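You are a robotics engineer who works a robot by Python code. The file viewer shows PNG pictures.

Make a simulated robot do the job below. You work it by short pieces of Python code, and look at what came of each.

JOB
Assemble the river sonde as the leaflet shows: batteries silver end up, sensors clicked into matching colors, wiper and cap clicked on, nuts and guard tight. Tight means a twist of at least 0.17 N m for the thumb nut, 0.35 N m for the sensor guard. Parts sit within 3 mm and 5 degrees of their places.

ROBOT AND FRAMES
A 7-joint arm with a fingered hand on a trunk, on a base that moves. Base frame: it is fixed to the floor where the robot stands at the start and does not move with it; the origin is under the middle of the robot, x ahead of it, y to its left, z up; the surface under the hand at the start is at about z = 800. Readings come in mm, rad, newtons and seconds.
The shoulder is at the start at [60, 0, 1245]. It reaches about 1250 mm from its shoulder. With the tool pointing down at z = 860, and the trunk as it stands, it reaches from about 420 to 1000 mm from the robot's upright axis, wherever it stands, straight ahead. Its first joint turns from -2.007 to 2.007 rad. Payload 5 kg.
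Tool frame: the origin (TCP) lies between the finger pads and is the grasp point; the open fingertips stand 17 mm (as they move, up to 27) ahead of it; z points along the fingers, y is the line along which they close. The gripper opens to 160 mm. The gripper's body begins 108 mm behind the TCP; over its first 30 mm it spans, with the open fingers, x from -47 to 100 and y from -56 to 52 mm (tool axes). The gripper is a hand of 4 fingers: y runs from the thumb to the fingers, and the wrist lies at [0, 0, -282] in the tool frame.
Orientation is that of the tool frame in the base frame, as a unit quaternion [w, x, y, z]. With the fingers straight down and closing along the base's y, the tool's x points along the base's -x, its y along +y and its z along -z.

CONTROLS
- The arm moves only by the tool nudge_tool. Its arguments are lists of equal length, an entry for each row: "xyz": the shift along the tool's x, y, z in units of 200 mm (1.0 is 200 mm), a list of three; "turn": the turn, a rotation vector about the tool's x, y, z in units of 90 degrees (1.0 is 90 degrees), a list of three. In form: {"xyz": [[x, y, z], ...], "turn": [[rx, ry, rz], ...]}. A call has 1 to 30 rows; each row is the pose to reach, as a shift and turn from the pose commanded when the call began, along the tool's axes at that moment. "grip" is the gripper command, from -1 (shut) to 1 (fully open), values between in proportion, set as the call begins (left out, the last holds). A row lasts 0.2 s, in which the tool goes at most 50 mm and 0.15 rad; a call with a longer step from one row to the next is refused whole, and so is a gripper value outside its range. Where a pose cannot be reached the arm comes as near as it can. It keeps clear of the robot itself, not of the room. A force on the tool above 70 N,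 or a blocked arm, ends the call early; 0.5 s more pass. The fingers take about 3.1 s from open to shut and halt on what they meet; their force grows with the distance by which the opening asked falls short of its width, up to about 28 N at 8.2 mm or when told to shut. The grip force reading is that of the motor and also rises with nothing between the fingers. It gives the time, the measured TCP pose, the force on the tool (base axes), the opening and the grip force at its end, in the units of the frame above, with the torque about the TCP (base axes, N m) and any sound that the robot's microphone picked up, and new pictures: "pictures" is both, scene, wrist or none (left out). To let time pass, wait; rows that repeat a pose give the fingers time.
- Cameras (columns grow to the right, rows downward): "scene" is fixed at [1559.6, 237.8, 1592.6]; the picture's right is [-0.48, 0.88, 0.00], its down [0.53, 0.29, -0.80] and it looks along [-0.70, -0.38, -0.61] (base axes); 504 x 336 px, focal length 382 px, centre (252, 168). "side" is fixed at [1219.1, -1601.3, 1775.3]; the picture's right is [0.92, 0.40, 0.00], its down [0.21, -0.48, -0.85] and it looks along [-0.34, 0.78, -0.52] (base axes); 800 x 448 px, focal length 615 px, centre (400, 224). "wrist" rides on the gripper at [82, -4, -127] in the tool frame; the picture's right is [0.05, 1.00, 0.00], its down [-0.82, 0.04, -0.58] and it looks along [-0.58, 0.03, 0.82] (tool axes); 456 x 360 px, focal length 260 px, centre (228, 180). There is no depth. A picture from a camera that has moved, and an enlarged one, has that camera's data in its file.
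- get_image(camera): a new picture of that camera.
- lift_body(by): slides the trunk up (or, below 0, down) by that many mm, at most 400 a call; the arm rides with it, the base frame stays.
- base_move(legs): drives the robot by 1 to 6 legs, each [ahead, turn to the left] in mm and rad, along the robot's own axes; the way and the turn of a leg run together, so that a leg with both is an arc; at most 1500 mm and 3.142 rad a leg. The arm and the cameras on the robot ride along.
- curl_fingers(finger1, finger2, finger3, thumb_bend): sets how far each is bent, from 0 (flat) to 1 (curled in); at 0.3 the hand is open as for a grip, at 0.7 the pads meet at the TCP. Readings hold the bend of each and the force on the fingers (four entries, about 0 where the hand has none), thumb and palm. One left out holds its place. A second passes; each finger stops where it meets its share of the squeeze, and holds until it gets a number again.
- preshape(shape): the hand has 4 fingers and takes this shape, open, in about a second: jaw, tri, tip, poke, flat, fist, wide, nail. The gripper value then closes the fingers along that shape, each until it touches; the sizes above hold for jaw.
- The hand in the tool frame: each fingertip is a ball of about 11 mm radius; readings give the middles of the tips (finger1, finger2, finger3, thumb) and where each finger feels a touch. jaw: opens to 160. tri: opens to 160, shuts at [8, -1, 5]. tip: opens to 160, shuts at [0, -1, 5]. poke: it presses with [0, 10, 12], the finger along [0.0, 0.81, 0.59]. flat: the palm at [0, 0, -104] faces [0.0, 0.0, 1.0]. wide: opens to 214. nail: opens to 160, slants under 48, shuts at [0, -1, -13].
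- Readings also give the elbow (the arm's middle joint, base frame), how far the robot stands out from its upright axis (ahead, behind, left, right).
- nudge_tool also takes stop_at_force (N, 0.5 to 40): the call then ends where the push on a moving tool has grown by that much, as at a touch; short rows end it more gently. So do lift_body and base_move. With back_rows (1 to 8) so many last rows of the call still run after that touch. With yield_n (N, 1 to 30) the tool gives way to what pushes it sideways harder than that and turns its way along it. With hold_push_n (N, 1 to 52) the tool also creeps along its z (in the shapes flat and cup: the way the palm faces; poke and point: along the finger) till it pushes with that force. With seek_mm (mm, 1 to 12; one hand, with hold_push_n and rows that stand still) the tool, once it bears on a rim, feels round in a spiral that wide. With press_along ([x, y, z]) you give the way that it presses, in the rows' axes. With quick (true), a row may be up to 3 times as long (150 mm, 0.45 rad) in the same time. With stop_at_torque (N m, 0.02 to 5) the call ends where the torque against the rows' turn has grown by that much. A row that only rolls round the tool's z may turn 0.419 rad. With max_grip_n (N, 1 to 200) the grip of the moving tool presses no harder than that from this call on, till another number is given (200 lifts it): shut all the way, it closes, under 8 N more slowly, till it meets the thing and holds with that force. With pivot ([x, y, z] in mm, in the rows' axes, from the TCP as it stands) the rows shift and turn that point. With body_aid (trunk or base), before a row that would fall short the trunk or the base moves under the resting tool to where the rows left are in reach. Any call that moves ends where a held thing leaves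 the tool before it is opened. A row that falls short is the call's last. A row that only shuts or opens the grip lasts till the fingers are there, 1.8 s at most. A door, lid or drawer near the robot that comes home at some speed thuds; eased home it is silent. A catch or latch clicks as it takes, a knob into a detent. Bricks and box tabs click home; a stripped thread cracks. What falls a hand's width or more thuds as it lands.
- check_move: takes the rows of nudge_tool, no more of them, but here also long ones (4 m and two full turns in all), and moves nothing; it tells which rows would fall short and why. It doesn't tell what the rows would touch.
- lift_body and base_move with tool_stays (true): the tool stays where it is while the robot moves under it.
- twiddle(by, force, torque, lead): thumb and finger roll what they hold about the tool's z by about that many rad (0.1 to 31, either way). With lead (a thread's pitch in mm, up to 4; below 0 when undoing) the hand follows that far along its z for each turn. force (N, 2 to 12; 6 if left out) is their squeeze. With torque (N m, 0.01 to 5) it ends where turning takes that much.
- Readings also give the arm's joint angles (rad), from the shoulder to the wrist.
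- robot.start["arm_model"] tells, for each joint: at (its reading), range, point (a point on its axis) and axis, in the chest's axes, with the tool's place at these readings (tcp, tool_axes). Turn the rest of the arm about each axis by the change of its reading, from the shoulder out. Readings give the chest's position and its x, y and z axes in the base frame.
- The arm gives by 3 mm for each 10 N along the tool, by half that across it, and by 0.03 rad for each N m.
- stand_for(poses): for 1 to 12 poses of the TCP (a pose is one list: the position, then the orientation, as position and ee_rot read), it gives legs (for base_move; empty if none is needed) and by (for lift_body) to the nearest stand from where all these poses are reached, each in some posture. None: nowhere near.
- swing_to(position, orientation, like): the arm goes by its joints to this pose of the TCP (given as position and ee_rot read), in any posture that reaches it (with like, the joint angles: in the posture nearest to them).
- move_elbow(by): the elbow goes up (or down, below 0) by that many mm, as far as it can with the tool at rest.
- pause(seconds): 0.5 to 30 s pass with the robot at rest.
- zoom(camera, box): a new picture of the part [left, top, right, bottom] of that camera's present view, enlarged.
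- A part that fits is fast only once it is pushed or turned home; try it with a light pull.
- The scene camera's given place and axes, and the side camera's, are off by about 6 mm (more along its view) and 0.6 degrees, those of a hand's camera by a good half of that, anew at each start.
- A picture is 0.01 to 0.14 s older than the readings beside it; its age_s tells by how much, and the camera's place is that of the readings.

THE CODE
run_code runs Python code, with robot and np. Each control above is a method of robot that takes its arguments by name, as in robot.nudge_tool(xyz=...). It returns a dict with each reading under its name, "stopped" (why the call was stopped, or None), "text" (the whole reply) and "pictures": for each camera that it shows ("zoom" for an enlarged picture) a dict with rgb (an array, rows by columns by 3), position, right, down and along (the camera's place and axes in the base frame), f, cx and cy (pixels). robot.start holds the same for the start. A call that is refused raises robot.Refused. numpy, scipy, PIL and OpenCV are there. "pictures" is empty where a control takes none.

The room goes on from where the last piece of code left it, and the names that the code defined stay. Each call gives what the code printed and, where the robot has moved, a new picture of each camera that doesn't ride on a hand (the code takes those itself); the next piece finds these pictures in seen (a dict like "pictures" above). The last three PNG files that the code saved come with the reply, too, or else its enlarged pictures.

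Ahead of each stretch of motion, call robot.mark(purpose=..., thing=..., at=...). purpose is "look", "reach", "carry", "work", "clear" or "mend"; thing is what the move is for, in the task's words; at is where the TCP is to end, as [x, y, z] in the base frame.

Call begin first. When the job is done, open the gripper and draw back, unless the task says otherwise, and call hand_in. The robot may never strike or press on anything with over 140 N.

Request:
begin()

```text
The code runs in /workdir/runs/start0.
time_s: 0.0
position: [497.9, -391.8, 1081.7]
ee_rot: [0.001, -0.001, 1.0, 0.0]
ft_force: [0.2, -1.2, 0.0]
wrist_torque: [0.0, 0.01, 0.02]
gripper_width: 160.1
grasp_force: 0.1
shape: jaw
bend: [0.3, 0.3, 0.3, 0.3]
finger forces: [0.1, 0.0, 0.0, 0.0, 0.0, 0.0]
fingertips: [[29.2, 89.9, 6.5], [0.3, 89.9, 7.3], [-30.5, 89.2, 6.4], [-0.2, -91.7, 3.9]]
joint angles: [1.051, 0.463, 0.394, 1.981, -0.257, 0.747, -2.075]
elbow: [205.1, -216.8, 1674.3]
trunk travel left (down, up): [-600.0, 390.0]
robot x, y, heading: [2.3, 2.9, 0.003]
stands out: [567.0, 310.0, 350.0, 500.0]
chest position: [0.4, 0.4, 1244.2]
chest axes: [[1.0, 0.0, 0.0], [0.0, 1.0, 0.0001], [0.0, -0.0001, 1.0]]
at 0 s; pictures: scene, side
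```

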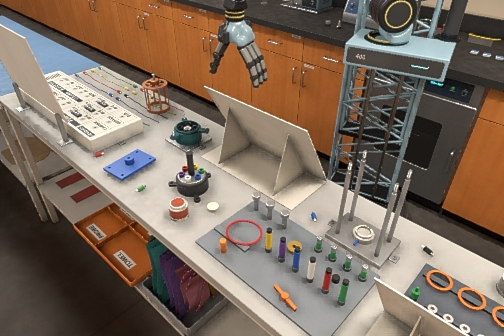

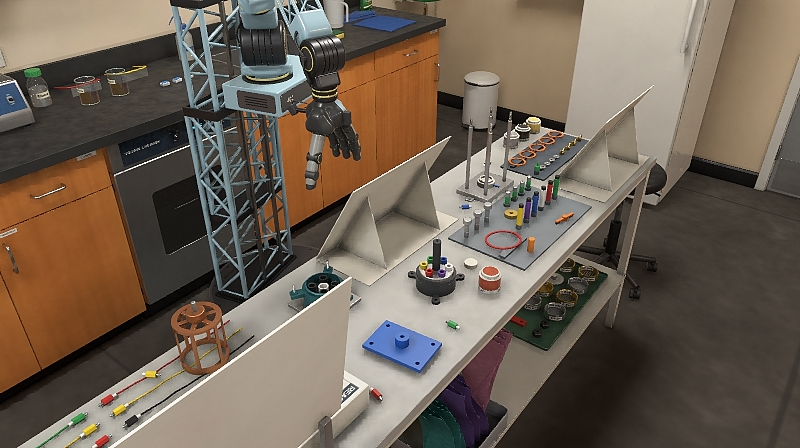

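```python
import json
from PIL import Image
print(robot.start.keys())
print(robot.start['text'])
print(json.dumps(robot.start['arm_model'], default=str))
w = robot.get_image(camera='wrist')
print(w.keys())
p=w['pictures']['wrist']
Image.fromarray(p['rgb']).resize((912,720),Image.LANCZOS).save('w.png')
print({k:v for k,v in p.items() if k!='rgb'})
for c in ['scene','side']:
    p=robot.start['pictures'][c]
    print({k:v for k,v in p.items() if k!='rgb'})
```

```text
dict_keys(['stopped', 'text', 'time_s', 'position', 'ee_rot', 'ft_force', 'wrist_torque', 'gripper_width', 'grasp_force', 'shape', 'bend', 'finger forces', 'fingertips', 'joint angles', 'elbow', 'trunk travel left (down, up)', 'robot x, y, heading', 'stands out', 'chest position', 'chest axes', 'pictures', 'arm_model'])
time_s: 0.0
position: [497.9, -391.8, 1081.7]
ee_rot: [0.001, -0.001, 1.0, 0.0]
ft_force: [0.2, -1.2, 0.0]
wrist_torque: [0.0, 0.01, 0.02]
gripper_width: 160.1
grasp_force: 0.1
shape: jaw
bend: [0.3, 0.3, 0.3, 0.3]
finger forces: [0.1, 0.0, 0.0, 0.0, 0.0, 0.0]
fingertips: [[29.2, 89.9, 6.5], [0.3, 89.9, 7.3], [-30.5, 89.2, 6.4], [-0.2, -91.7, 3.9]]
joint angles: [1.051, 0.463, 0.394, 1.981, -0.257, 0.747, -2.075]
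elbow: [205.1, -216.8, 1674.3]
trunk travel left (down, up): [-600.0, 390.0]
robot x, y, heading: [2.3, 2.9, 0.003]
stands out: [567.0, 310.0, 350.0, 500.0]
chest position: [0.4, 0.4, 1244.2]
chest axes: [[1.0, 0.0, 0.0], [0.0, 1.0, 0.0001], [0.0, -0.0001, 1.0]]
{"at": [1.05051, 0.46234, 0.39444, 1.98043, -0.25587, 0.7463, -2.07502], "range": [[-1.95477, 1.95477], [-0.31416, 2.70526], [-2.56563, 2.56563], [0.03491, 2.56563], [-2.86234, 2.86234], [-2.00713, 2.00713], [-3.00197, 3.00197]], "point": [[59.9, 0.1, -99.9], [59.9, 0.1, 0.1], [93.1, -57.8, 134.1], [202.8, -215.8, 429.1], [312.0, -288.6, 349.2], [498.2, -391.5, 119.2], [498.2, -391.5, 49.2]], "axis": [[0.0, -0.0001, -1.0], [0.8677, 0.4971, 0.0], [0.2217, -0.387, 0.895], [0.6301, 0.7574, 0.1714], [0.5944, -0.3283, -0.7341], [0.4831, 0.8755, -0.0004], [0.0, -0.0005, -1.0]], "slides": [false, false, false, false, false, false, false], "tcp": [498.2, -391.6, -162.5], "tool_axes": [[-1.0, -0.0001, 0.0], [-0.0001, 1.0, -0.0005], [0.0, -0.0005, -1.0]]}
dict_keys(['stopped', 'text', 'taken', 'pictures'])
{'position': array([ 416.8, -395. , 1209.1]), 'right': array([-5.100e-02,  9.987e-01, -1.000e-04]), 'down': array([0.8157, 0.0417, 0.577 ]), 'along': array([ 0.5763,  0.0293, -0.8167]), 'f': 259.6, 'cx': 228.0, 'cy': 180.0, 'age_s': 0.098}
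{'position': array([1559.6,  237.8, 1592.6]), 'right': array([-0.4759,  0.8795,  0.    ]), 'down': array([ 0.5327,  0.2883, -0.7957]), 'along': array([-0.6998, -0.3787, -0.6057]), 'f': 382.4, 'cx': 252.0, 'cy': 168.0, 'age_s': 0.082}
{'position': array([ 1219.1, -1601.3,  1775.3]), 'right': array([0.9168, 0.3994, 0.    ]), 'down': array([ 0.2089, -0.4794, -0.8524]), 'along': array([-0.3405,  0.7814, -0.5229]), 'f': 615.4, 'cx': 400.0, 'cy': 224.0, 'age_s': 0.075}
at 0 s; pictures: w.png
```

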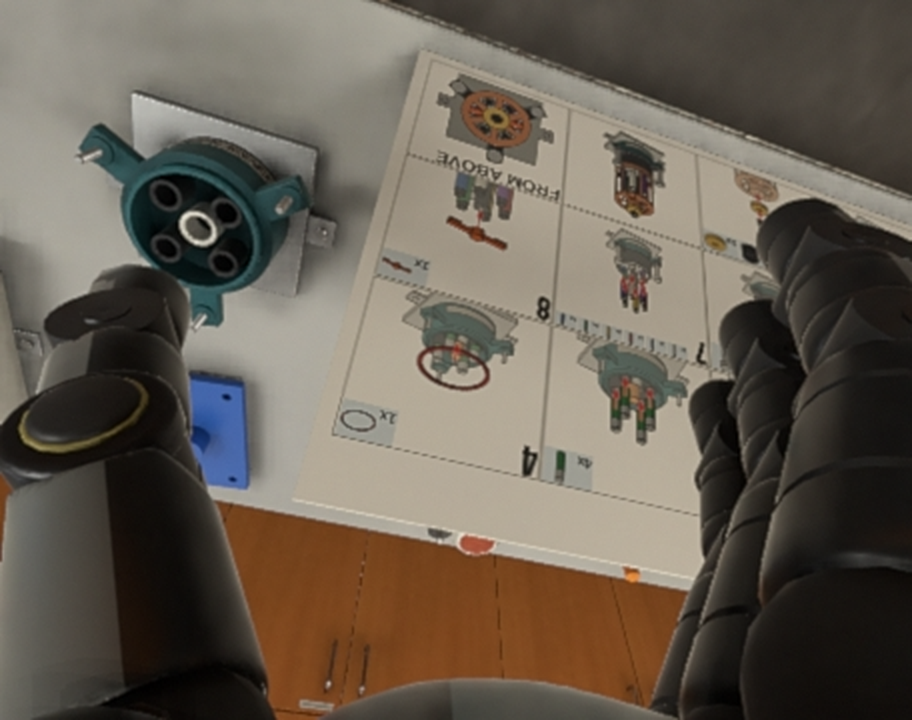

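```python
def zm(cam, box, name=None, rot=0):
    r = robot.zoom(camera=cam, box=box)
    p = r['pictures']['zoom']
    im = Image.fromarray(p['rgb'])
    if rot: im = im.rotate(rot, expand=True)
    if name: im.save(name)
    return p
p=zm('wrist',[150,10,456,300],'a.png',180); print(p['rgb'].shape, {k:v for k,v in p.items() if k!='rgb'})
p=zm('scene',[150,130,400,336],'b.png'); print(p['rgb'].shape)
p=zm('side',[380,100,680,320],'c.png'); print(p['rgb'].shape)
```

```text
(360, 456, 3) {'position': array([ 416.8, -395. , 1209.1]), 'right': array([-5.100e-02,  9.987e-01, -1.000e-04]), 'down': array([0.8157, 0.0417, 0.577 ]), 'along': array([ 0.5763,  0.0293, -0.8167]), 'f': 322.3, 'cx': 173.0, 'cy': 211.0, 'age_s': 0.098}
(336, 504, 3)
(448, 800, 3)
at 0 s; pictures: a.png, b.png, c.png
```

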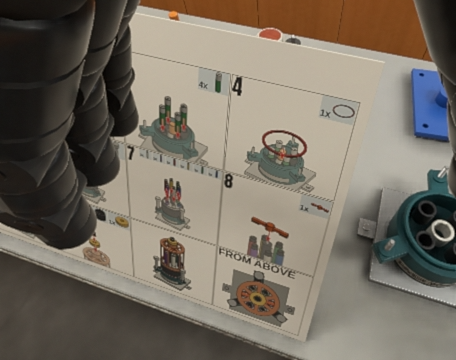

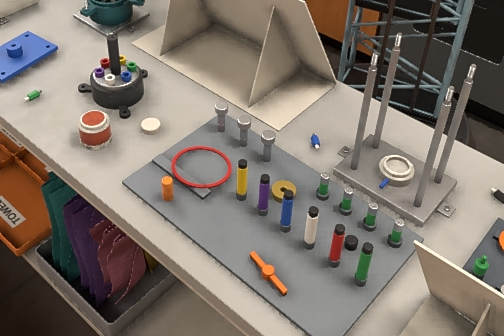

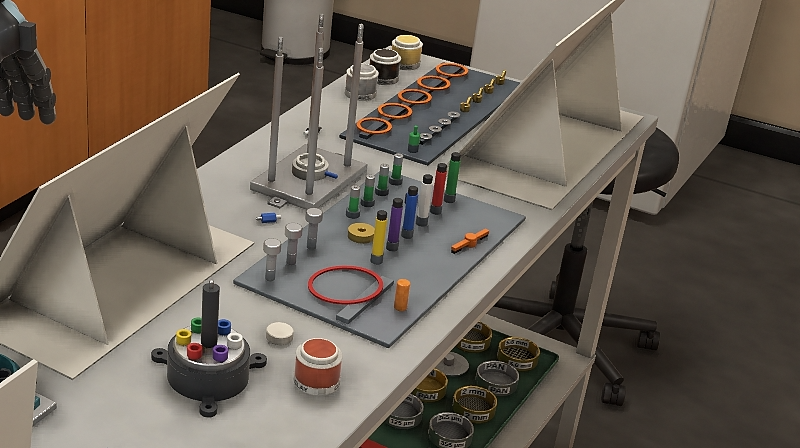

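```python
def zs(cam, box, name, rot=0, scale=2):
    r = robot.zoom(camera=cam, box=box)
    p = r['pictures']['zoom']
    im = Image.fromarray(p['rgb'])
    if rot: im = im.rotate(rot, expand=True)
    im=im.resize((int(im.width*scale),int(im.height*scale)),Image.LANCZOS)
    im.save(name)
    return p
zs('wrist',[160,120,360,270],'a.png',180)
zs('wrist',[180,20,360,170],'b.png',180)
zs('wrist',[30,30,190,170],'c.png',180);
```

```text
at 0 s; pictures: a.png, b.png, c.png
```

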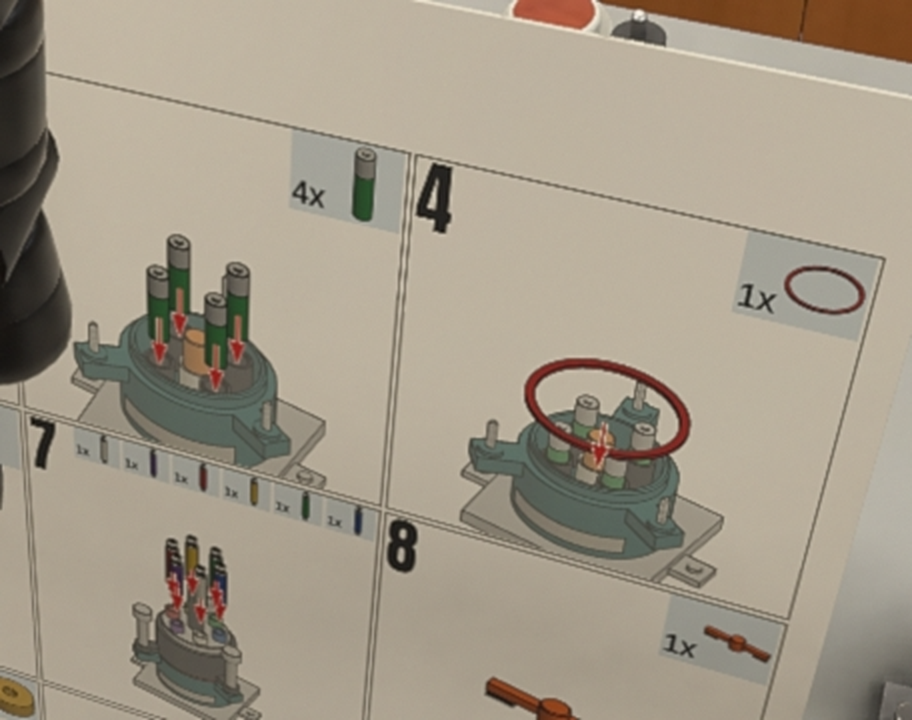

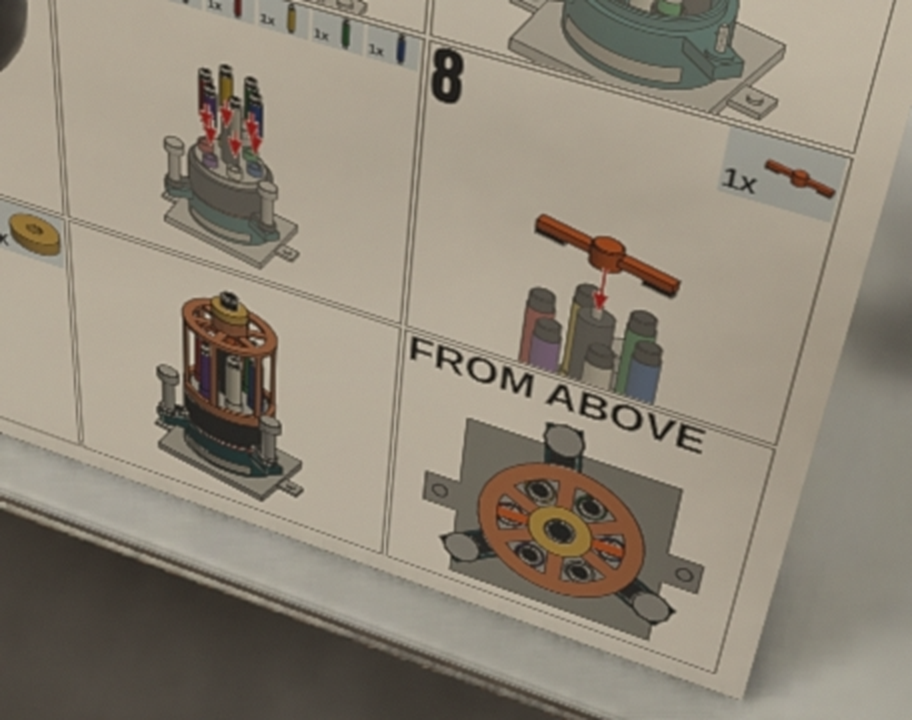

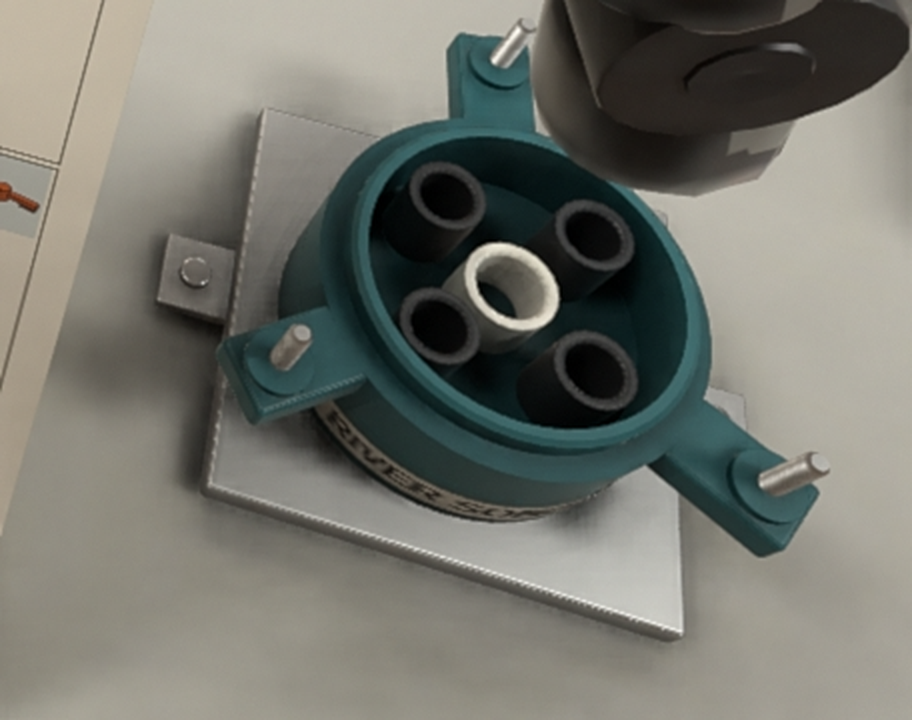

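```python
Z={}
Z['sc_tray']=zs('scene',[200,180,330,270],'a.png')
Z['sc_tray2']=zs('scene',[260,220,390,325],'b.png')
Z['sc_head']=zs('scene',[140,130,250,230],'c.png');
```

```text
at 0 s; pictures: a.png, b.png, c.png
```

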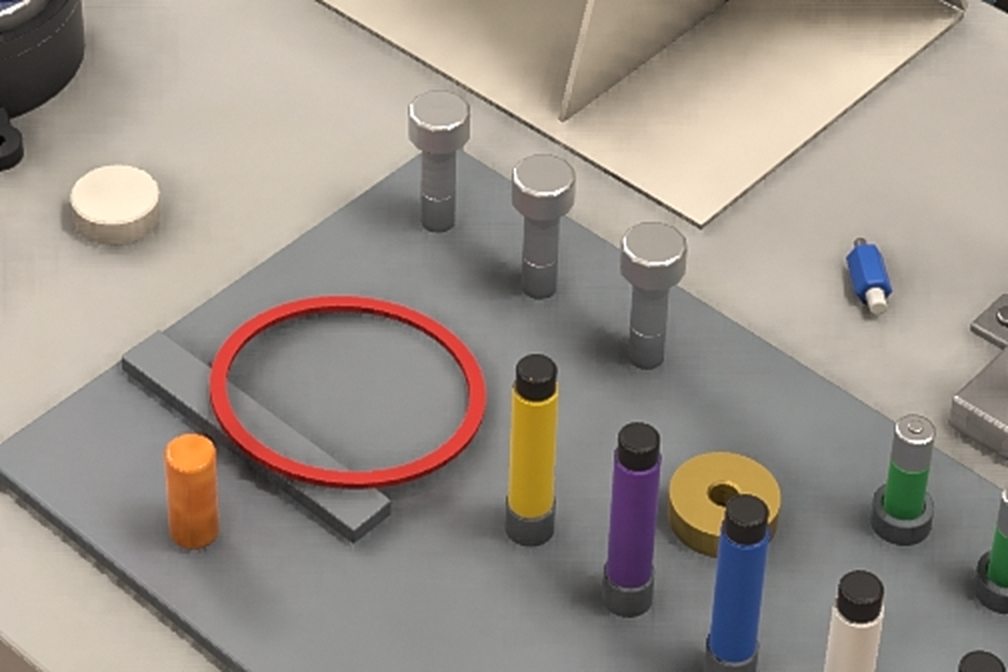

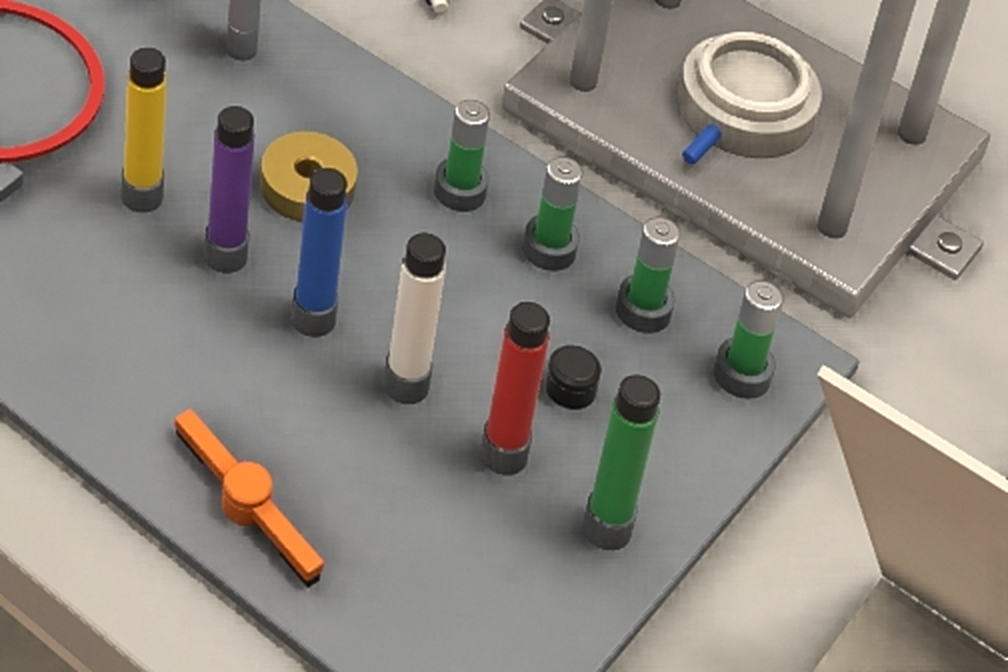

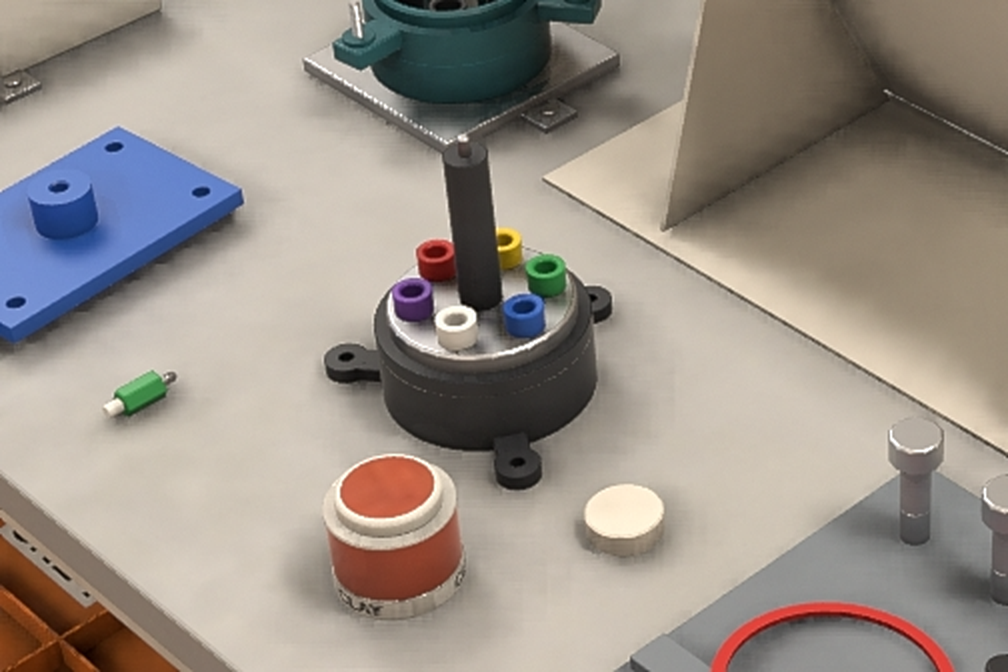

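```python
Z['sd_tray']=zs('side',[450,170,590,275],'a.png',scale=1.5)
Z['sd_head']=zs('side',[390,225,523,305],'b.png',scale=1.5)
Z['sd_guard']=zs('side',[150,250,370,385],'c.png',scale=1.5);
```

```text
at 0 s; pictures: a.png, b.png, c.png
```

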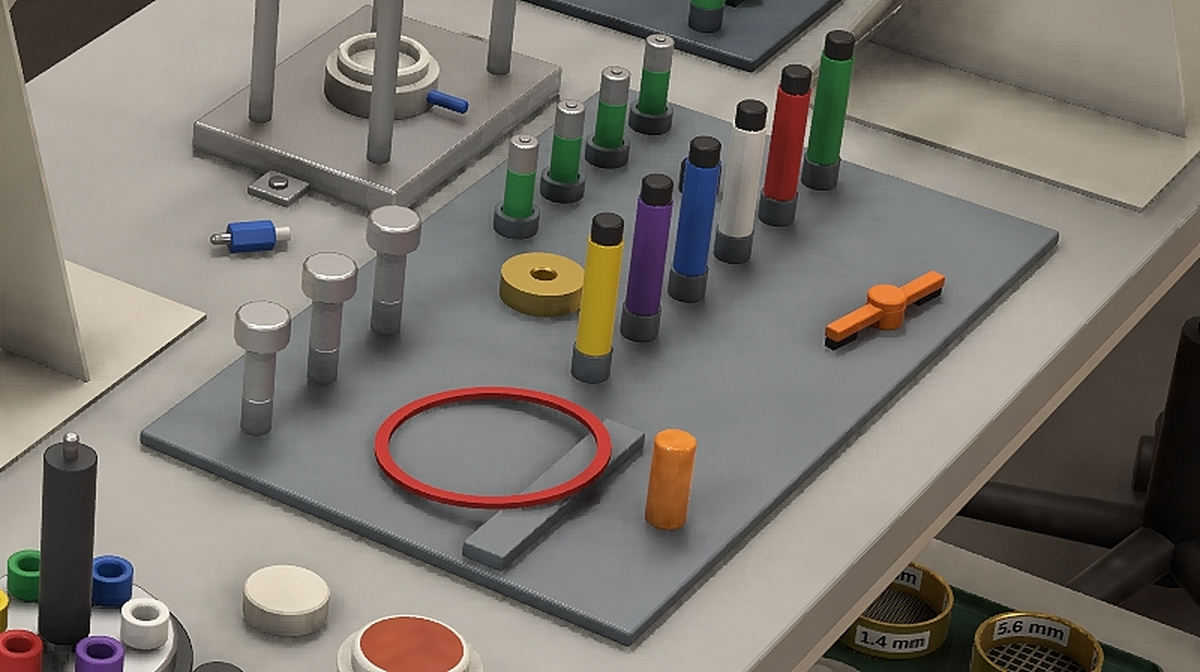

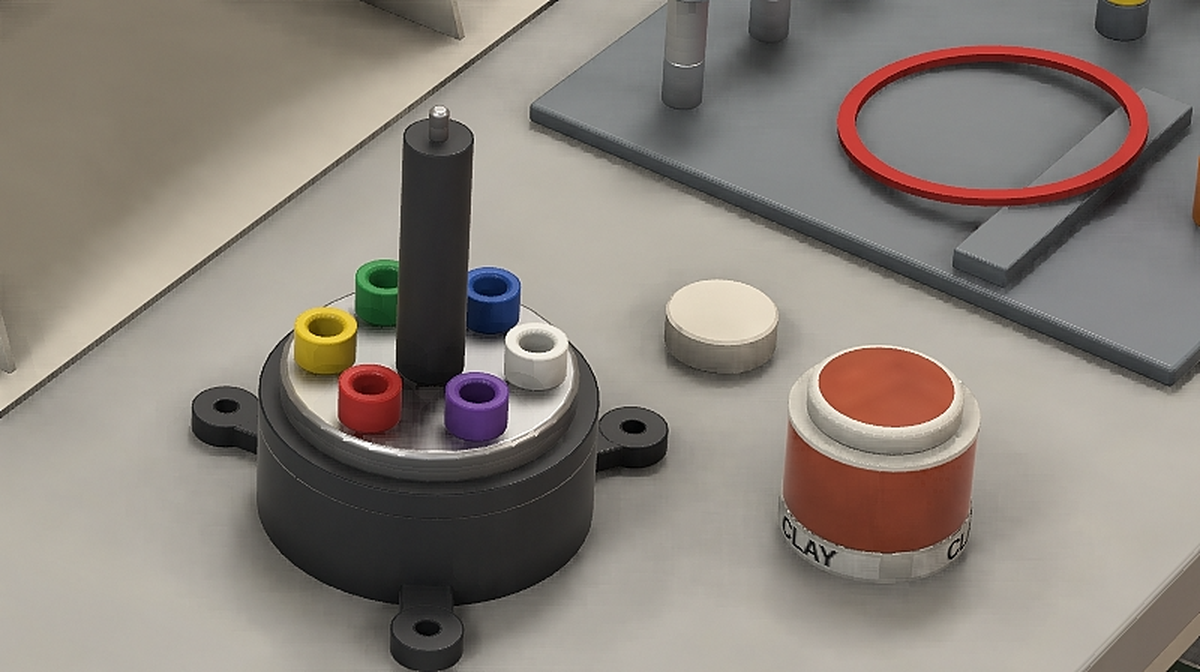

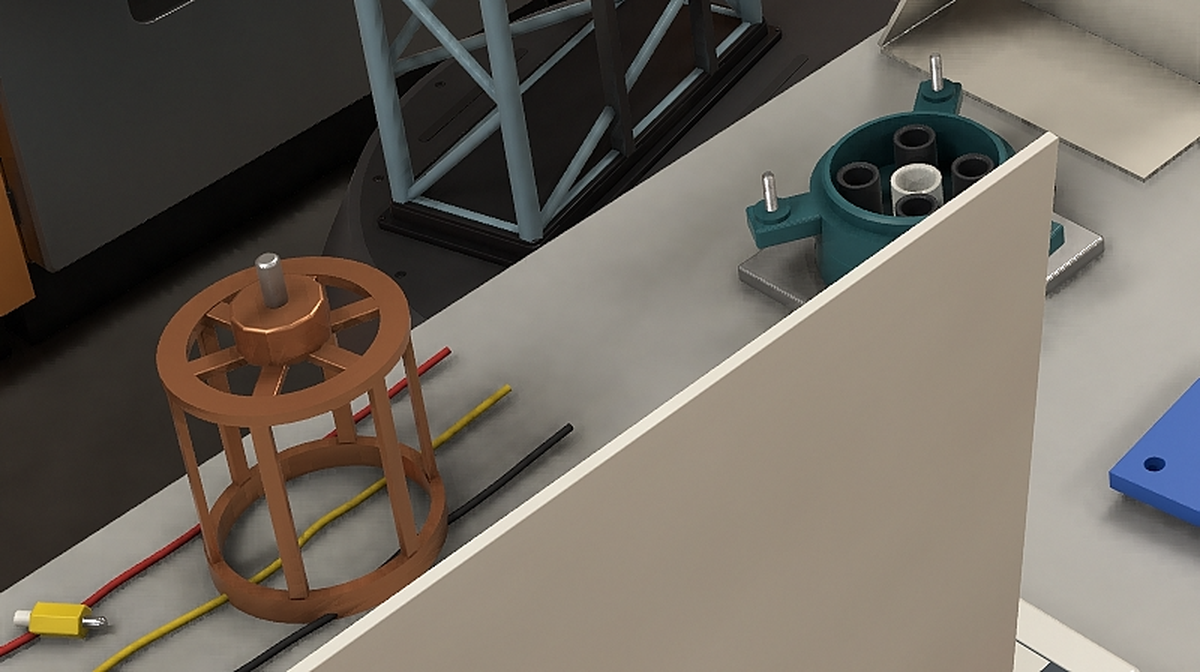

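```python
from scipy.spatial.transform import Rotation as Rot
from scipy.optimize import least_squares
import cv2
np.set_printoptions(precision=2, suppress=True, linewidth=150)
def ray(p,u,v,s=1.0):
    u=(u)/s; v=(v)/s
    d=np.array(p['along'])+(u-p['cx'])/p['f']*np.array(p['right'])+(v-p['cy'])/p['f']*np.array(p['down'])
    return np.array(p['position'],float), d/np.linalg.norm(d)
def tri(rays):
    A=np.zeros((3,3));b=np.zeros(3)
    for o,d in rays:
        M=np.eye(3)-np.outer(d,d);A+=M;b+=M@o
    X=np.linalg.solve(A,b)
    return X,[np.linalg.norm((np.eye(3)-np.outer(d,d))@(X-o)) for o,d in rays]
def onz(r,z):
    o,d=r; return o+d*(z-o[2])/d[2]
for k,p in Z.items(): print(k,p['f'],p['cx'],p['cy'])
pts={
'nut1':[('sc_tray',438,110),('sd_tray',262,314)],
'nut2':[('sc_tray',543,175),('sd_tray',330,266)],
'nut3':[('sc_tray',654,243),('sd_tray',393,219)],
'des':[('sc_tray',191,452),('sd_tray',675,441)],
's_yellow':[('sc_tray2',148,60),('sd_tray',607,220)],
's_purple':[('sc_tray2',235,120),('sd_tray',657,182)],
's_blue':[('sc_tray2',328,182),('sd_tray',705,144)],
's_white':[('sc_tray2',426,247),('sd_tray',751,107)],
's_red':[('sc_tray2',530,317),('sd_tray',796,72)],
's_green':[('sc_tray2',639,391),('sd_tray',839,38)],
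'weight':[('sc_tray',722,493),('sd_tray',543,273)],
'b1':[('sc_tray2',472,110),('sd_tray',524,140)],
'b2':[('sc_tray2',564,169),('sd_tray',570,105)],
'b3':[('sc_tray2',661,229),('sd_tray',616,71)],
'b4':[('sc_tray2',765,293),('sd_tray',660,39)],
'ring':[('sc_tray',348,390),('sd_tray',493,447)],
'disc':[('sc_tray',115,192),('sd_tray',286,591)],
'wiper':[('sc_tray2',248,481),('sd_tray',887,295)],
'pin':[('sc_head',463,139),('sd_head',440,110)],
'p_red':[('sc_head',435,253),('sd_head',370,383)],
'p_purple':[('sc_head',412,293),('sd_head',477,391)],
'p_white':[('sc_head',456,319),('sd_head',536,341)],
'p_blue':[('sc_head',524,307),('sd_head',493,284)],
'p_green':[('sc_head',546,268),('sd_head',381,277)],
'p_yellow':[('sc_head',503,241),('sd_head',325,326)],
'lugA':[('sc_head',345,357),('sd_head',428,628)],
'lugB':[('sc_head',517,462),('sd_head',633,427)],
'lugC':[('sc_head',593,297),('sd_head',226,406)],
'traycorner':[('sc_tray',0,445),('sd_tray',630,632)],
}
P0={}
for n,obs in pts.items():
    X,e=tri([ray(Z[k],u,v,2 if k.startswith('sc') else 1.5) for k,u,v in obs]); P0[n]=X
    print(n,X,np.array(e))
Z['sc_base']=zs('scene',[120,65,230,155],'a.png')
Z['sc_leaf']=zs('scene',[170,70,350,215],'b.png')
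Z['sd_leaf']=zs('side',[280,120,500,300],'c.png',scale=1.5);
```

```text
sc_tray 1427.5 203.5 -44.8
sc_tray2 1223.6 18.4 -166.4
sc_head 1284.8 443.5 127.7
sd_tray 2625.9 -112.0 230.4
sd_head 3446.4 83.6 -5.6
sd_guard 2042.3 864.6 -86.3
nut1 [ 803.91 -149.83  861.8 ] [12.8 12.8]
nut2 [818.66 -96.98 861.98] [12.42 12.42]
nut3 [832.59 -44.31 862.21] [12.42 12.42]
des [ 991.05 -148.67  845.36] [10.51 10.51]
s_yellow [931.22 -44.75 885.44] [11.74 11.74]
s_purple [943.66  -0.99 885.5 ] [11.74 11.74]
s_blue [955.76  43.07 886.04] [11.68 11.68]
s_white [967.7   86.97 886.69] [11.69 11.69]
s_red [979.83 131.07 886.89] [11.62 11.62]
s_green [991.87 174.81 887.13] [11.75 11.75]
weight [893.57  12.98 816.94] [12.56 12.56]
b1 [864.81  70.62 853.61] [12.42 12.42]
b2 [876.68 113.8  853.87] [12.85 12.85]
b3 [888.86 156.75 854.83] [12.72 12.72]
b4 [900.56 200.27 854.97] [12.44 12.44]
ring [ 909.33 -131.94  809.84] [11.54 11.54]
disc [ 857.13 -270.2   806.1 ] [11.07 11.07]
wiper [1047.15   55.1   820.78] [10.72 10.72]
pin [ 798.79 -385.69  936.4 ] [11.78 11.78]
p_red [ 791.39 -416.81  855.37] [12.08 12.08]
p_purple [ 822.14 -407.41  855.43] [11.87 11.87]
p_white [ 829.64 -376.81  856.33] [11.48 11.48]
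p_blue [ 807.41 -354.24  856.62] [11.58 11.58]
p_green [ 774.72 -363.9   855.15] [12.69 12.69]
p_yellow [ 767.65 -394.23  854.94] [11.98 11.98]
lugA [ 825.43 -452.98  800.3 ] [11.4 11.4]
lugB [ 849.48 -334.31  801.43] [11.48 11.48]
lugC [ 726.97 -374.08  799.69] [11.74 11.74]
traycorner [ 994.44 -233.34  803.75] [7.42 7.42]
at 0 s; pictures: a.png, b.png, c.png
```

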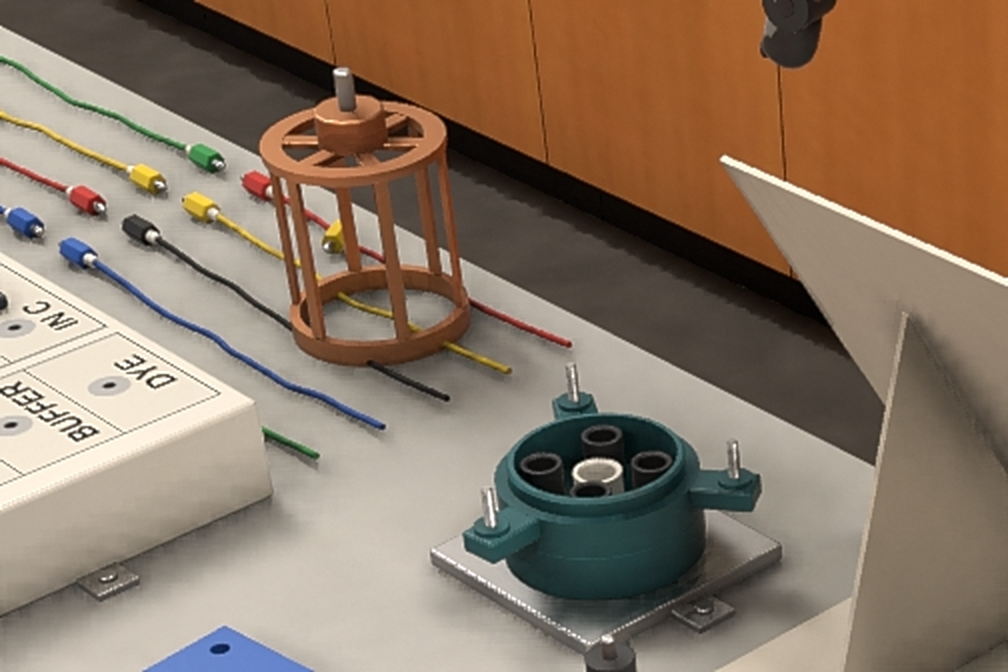

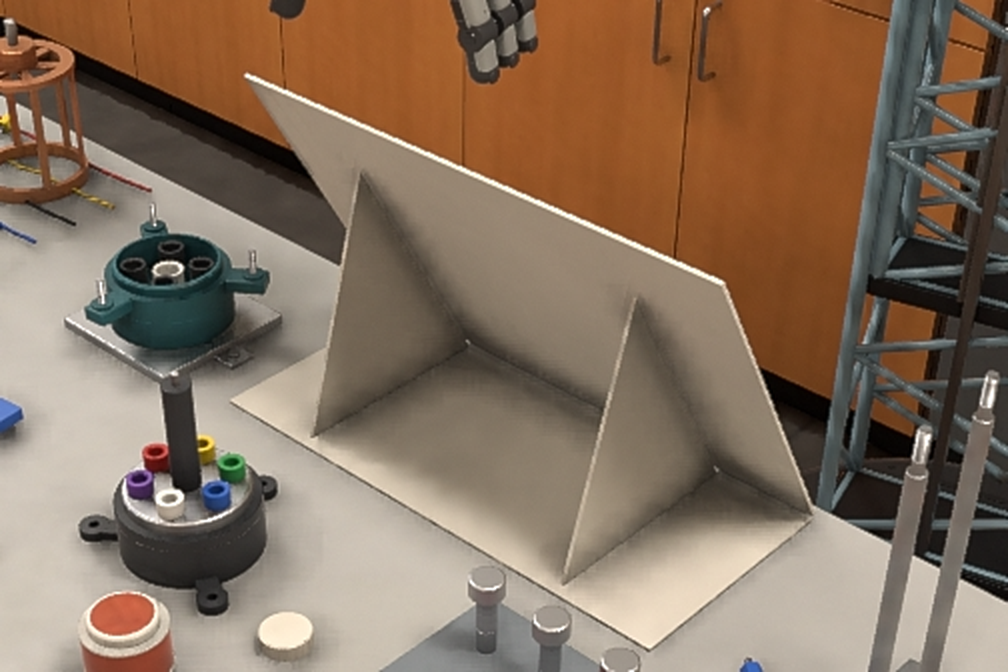

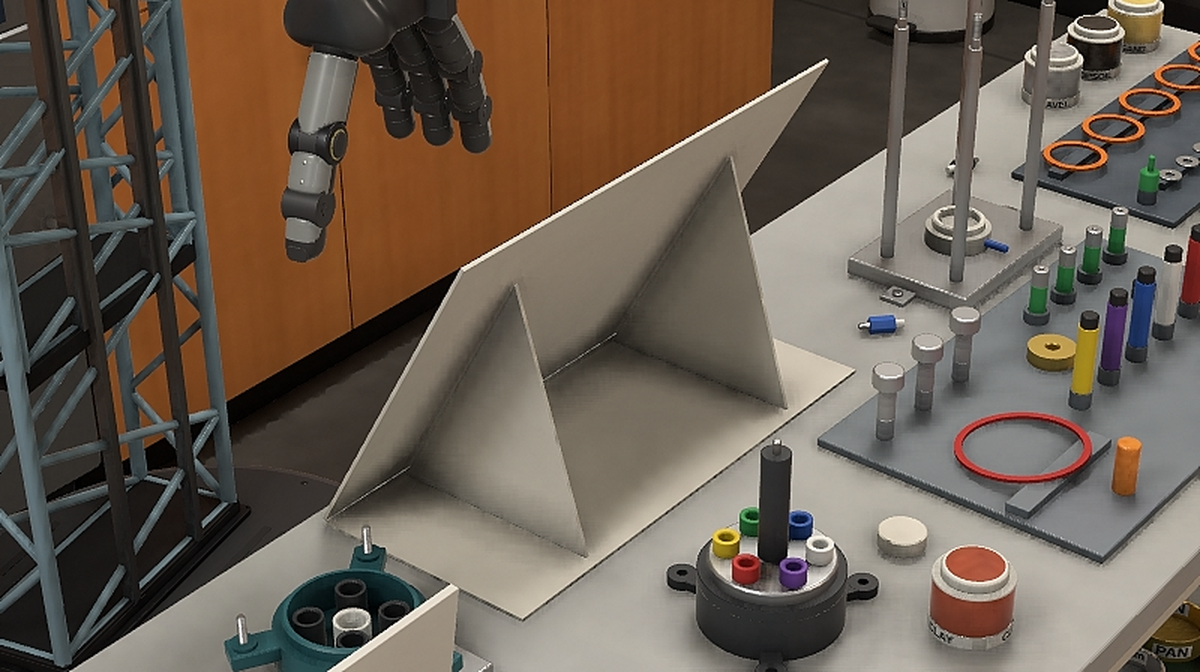

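```python
S=robot.start['pictures']
Z['scene']=S['scene'];Z['side']=S['side']
SC={'sc_tray':2,'sc_tray2':2,'sc_head':2,'sc_base':2,'sc_leaf':2,'sd_tray':1.5,'sd_head':1.5,'sd_guard':1.5,'sd_leaf':1.5,'scene':1,'side':1}
pts2={
'leafTR':[('sc_leaf',246,75),('sd_leaf',461,269)],
'leafTL':[('sc_leaf',722,281),('sd_leaf',826,60)],
'leafFootBackR':[('sc_leaf',231,402),('sd_leaf',523,618)],
'leafFootBackL':[('sc_leaf',652,648),('sd_leaf',854,371)],
'studR':[('sc_base',572,367),('sd_guard',768,176)],
'studL':[('sc_base',733,443),('sd_guard',936,57)],
'wellC':[('sc_base',597,470),('sd_guard',916,179)],
'guardpin':[('sc_base',343,72),('sd_guard',267,259)],
'pole1':[('sc_leaf',923,430),('sd_leaf',975,3)],
'boardTop':[('scene',26,38),('side',351,279)],
}
for n,obs in pts2.items():
    X,e=tri([ray(Z[k],u,v,SC[k]) for k,u,v in obs]); P0[n]=X
    print(n,X,np.array(e))
Z['sc_left']=zs('scene',[0,15,190,150],'a.png')
Z['sd_left']=zs('side',[0,230,400,448],'b.png',scale=1.5)
Z['sc_poles']=zs('scene',[300,140,504,336],'c.png');
```

```text
leafTR [ 601.28 -452.96 1054.59] [13.34 13.34]
leafTL [ 706.74  -48.94 1058.64] [12.72 12.72]
leafFootBackR [ 643.68 -460.55  792.22] [13.31 13.31]
leafFootBackL [747.42 -56.59 795.83] [12.36 12.36]
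studR [ 519.95 -619.09  865.11] [13.35 13.35]
studL [ 546.11 -500.43  866.41] [13.28 13.28]
wellC [ 571.34 -568.2   844.04] [12.93 12.93]
guardpin [ 418.95 -841.7   944.58] [13.87 13.87]
pole1 [ 784.8    96.86 1058.86] [18.01 18.01]
boardTop [ 849.68 -932.87 1203.  ] [6.72 6.72]
at 0 s; pictures: a.png, b.png, c.png
```

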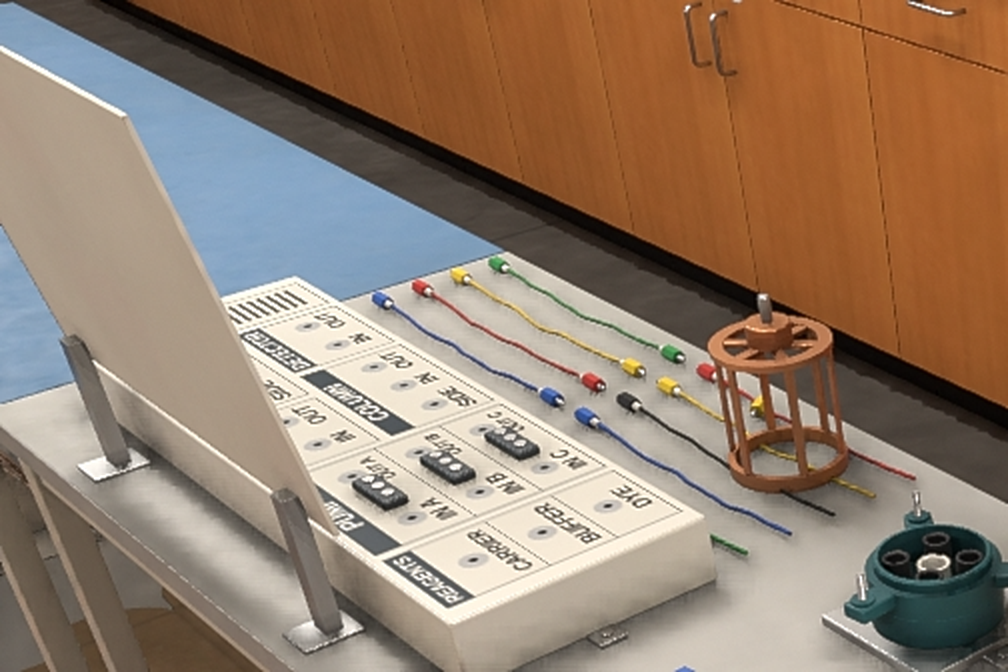

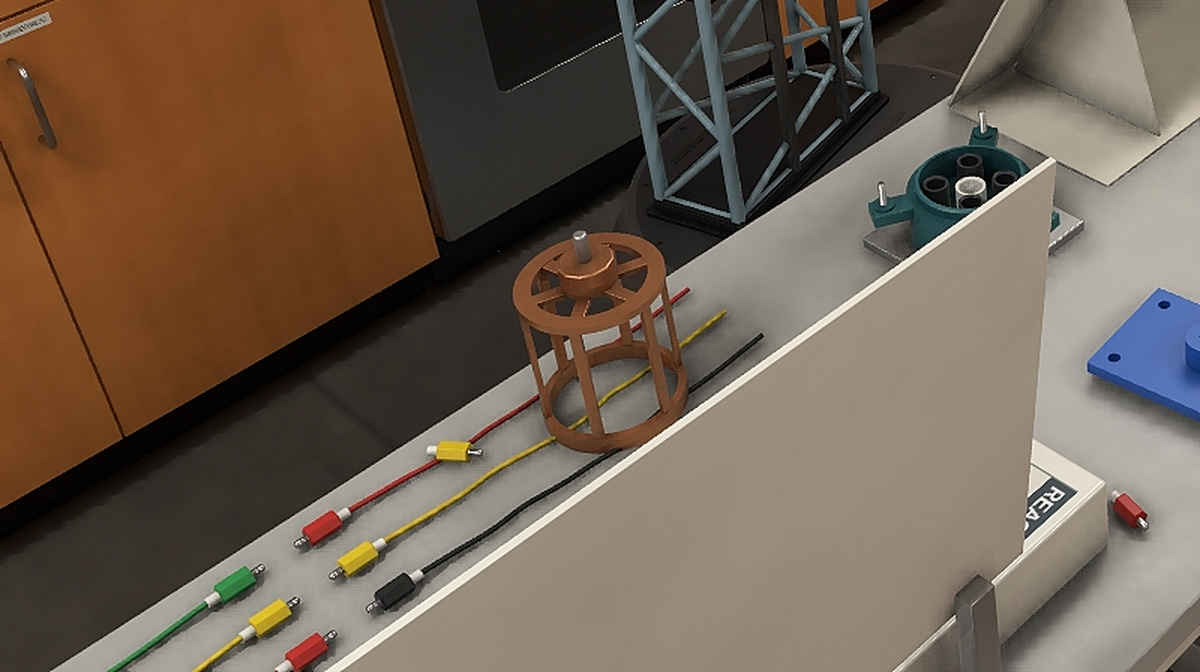

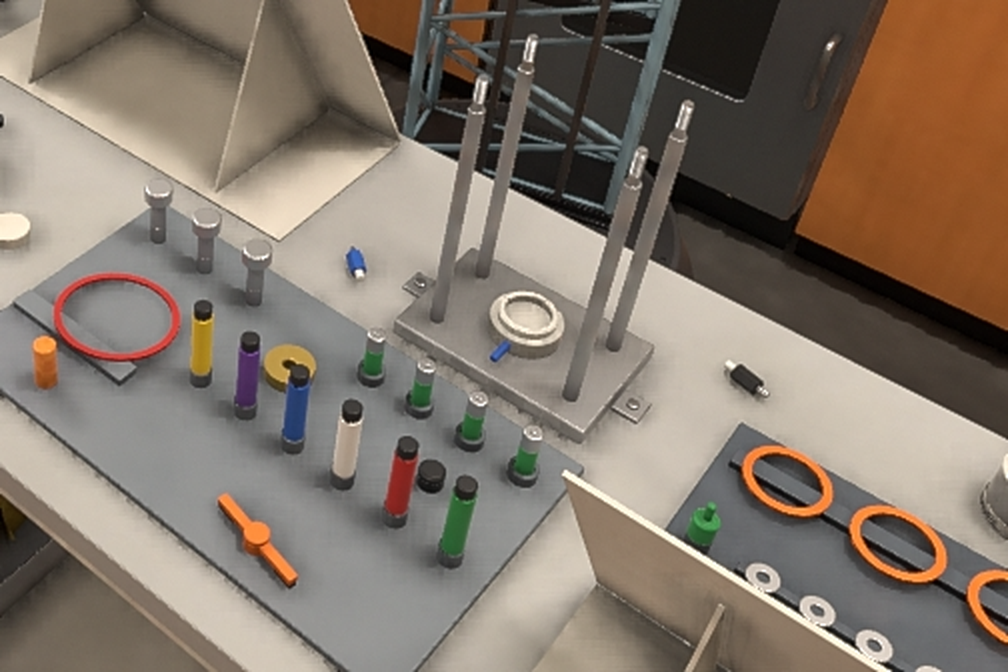

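```python
w0=w['pictures']['wrist']
th=np.radians(-15)
U=np.array([np.cos(th),np.sin(th),0]);V=np.array([-np.sin(th),np.cos(th),0]);W=np.array([0,0,1.])
def tab(X): return np.array([X@U,X@V,X[2]])
def bas(u,v,z): return u*U+v*V+z*W
for px in [(385,5),(912,203),(425,50),(133,92),(318,148),(297,295)]:
    X=onz(ray(w0,*px,2),800);print(px,X,tab(X))
for n,X in P0.items(): print(n,tab(X))
zs('side',[150,150,400,330],'a.png',scale=1.5)
zs('scene',[180,0,480,200],'b.png')
zs('side',[200,0,450,200],'c.png',scale=1.5);
```

```text
(385, 5) [ 425.43 -440.86  800.  ] [ 525.04 -315.73  800.  ]
(912, 203) [534.36 -26.12 800.  ] [522.91 113.08 800.  ]
(425, 50) [ 449.32 -414.46  800.  ] [ 541.28 -284.04  800.  ]
(133, 92) [ 485.44 -620.21  800.  ] [ 629.42 -473.44  800.  ]
(318, 148) [ 516.63 -493.43  800.  ] [ 626.74 -342.9   800.  ]
(297, 295) [ 642.22 -524.68  800.  ] [ 756.13 -340.58  800.  ]
nut1 [815.3   63.34 861.8 ]
nut2 [815.86 118.21 861.98]
nut3 [815.69 172.69 862.21]
des [995.76 112.9  845.36]
s_yellow [911.07 197.79 885.44]
s_purple [911.76 243.29 885.5 ]
s_blue [912.05 288.97 886.04]
s_white [912.22 334.47 886.69]
s_red [912.52 380.21 886.89]
s_green [912.83 425.57 887.13]
weight [859.76 243.81 816.94]
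b1 [817.06 292.05 853.61]
b2 [817.35 336.83 853.87]
b3 [818.   381.47 854.83]
b4 [818.04 426.53 854.97]
ring [912.49 107.91 809.84]
disc [897.86 -39.15 806.1 ]
wiper [997.21 324.24 820.78]
pin [ 871.39 -165.81  936.4 ]
p_red [ 872.3  -197.78  855.37]
p_purple [ 899.57 -180.74  855.43]
p_white [ 898.89 -149.24  856.33]
p_blue [ 871.58 -133.2   856.62]
p_green [ 842.51 -150.99  855.15]
p_yellow [ 843.53 -182.11  854.94]
lugA [ 914.55 -223.91  800.3 ]
lugB [ 907.06 -103.06  801.43]
lugC [ 799.02 -173.18  799.69]
traycorner [1020.95   31.99  803.75]
leafTR [ 698.02 -281.91 1054.59]
leafTL [ 695.33  135.65 1058.64]
leafFootBackR [ 740.95 -278.27  792.22]
leafFootBackL [736.6  138.79 795.83]
studR [ 662.46 -463.42  865.11]
studL [ 657.02 -342.04  866.41]
wellC [ 698.94 -400.96  844.04]
guardpin [ 622.52 -704.59  944.58]
pole1 [ 732.99  296.68 1058.86]
boardTop [1062.17 -681.17 1203.  ]
at 0 s; pictures: a.png, b.png, c.png
```

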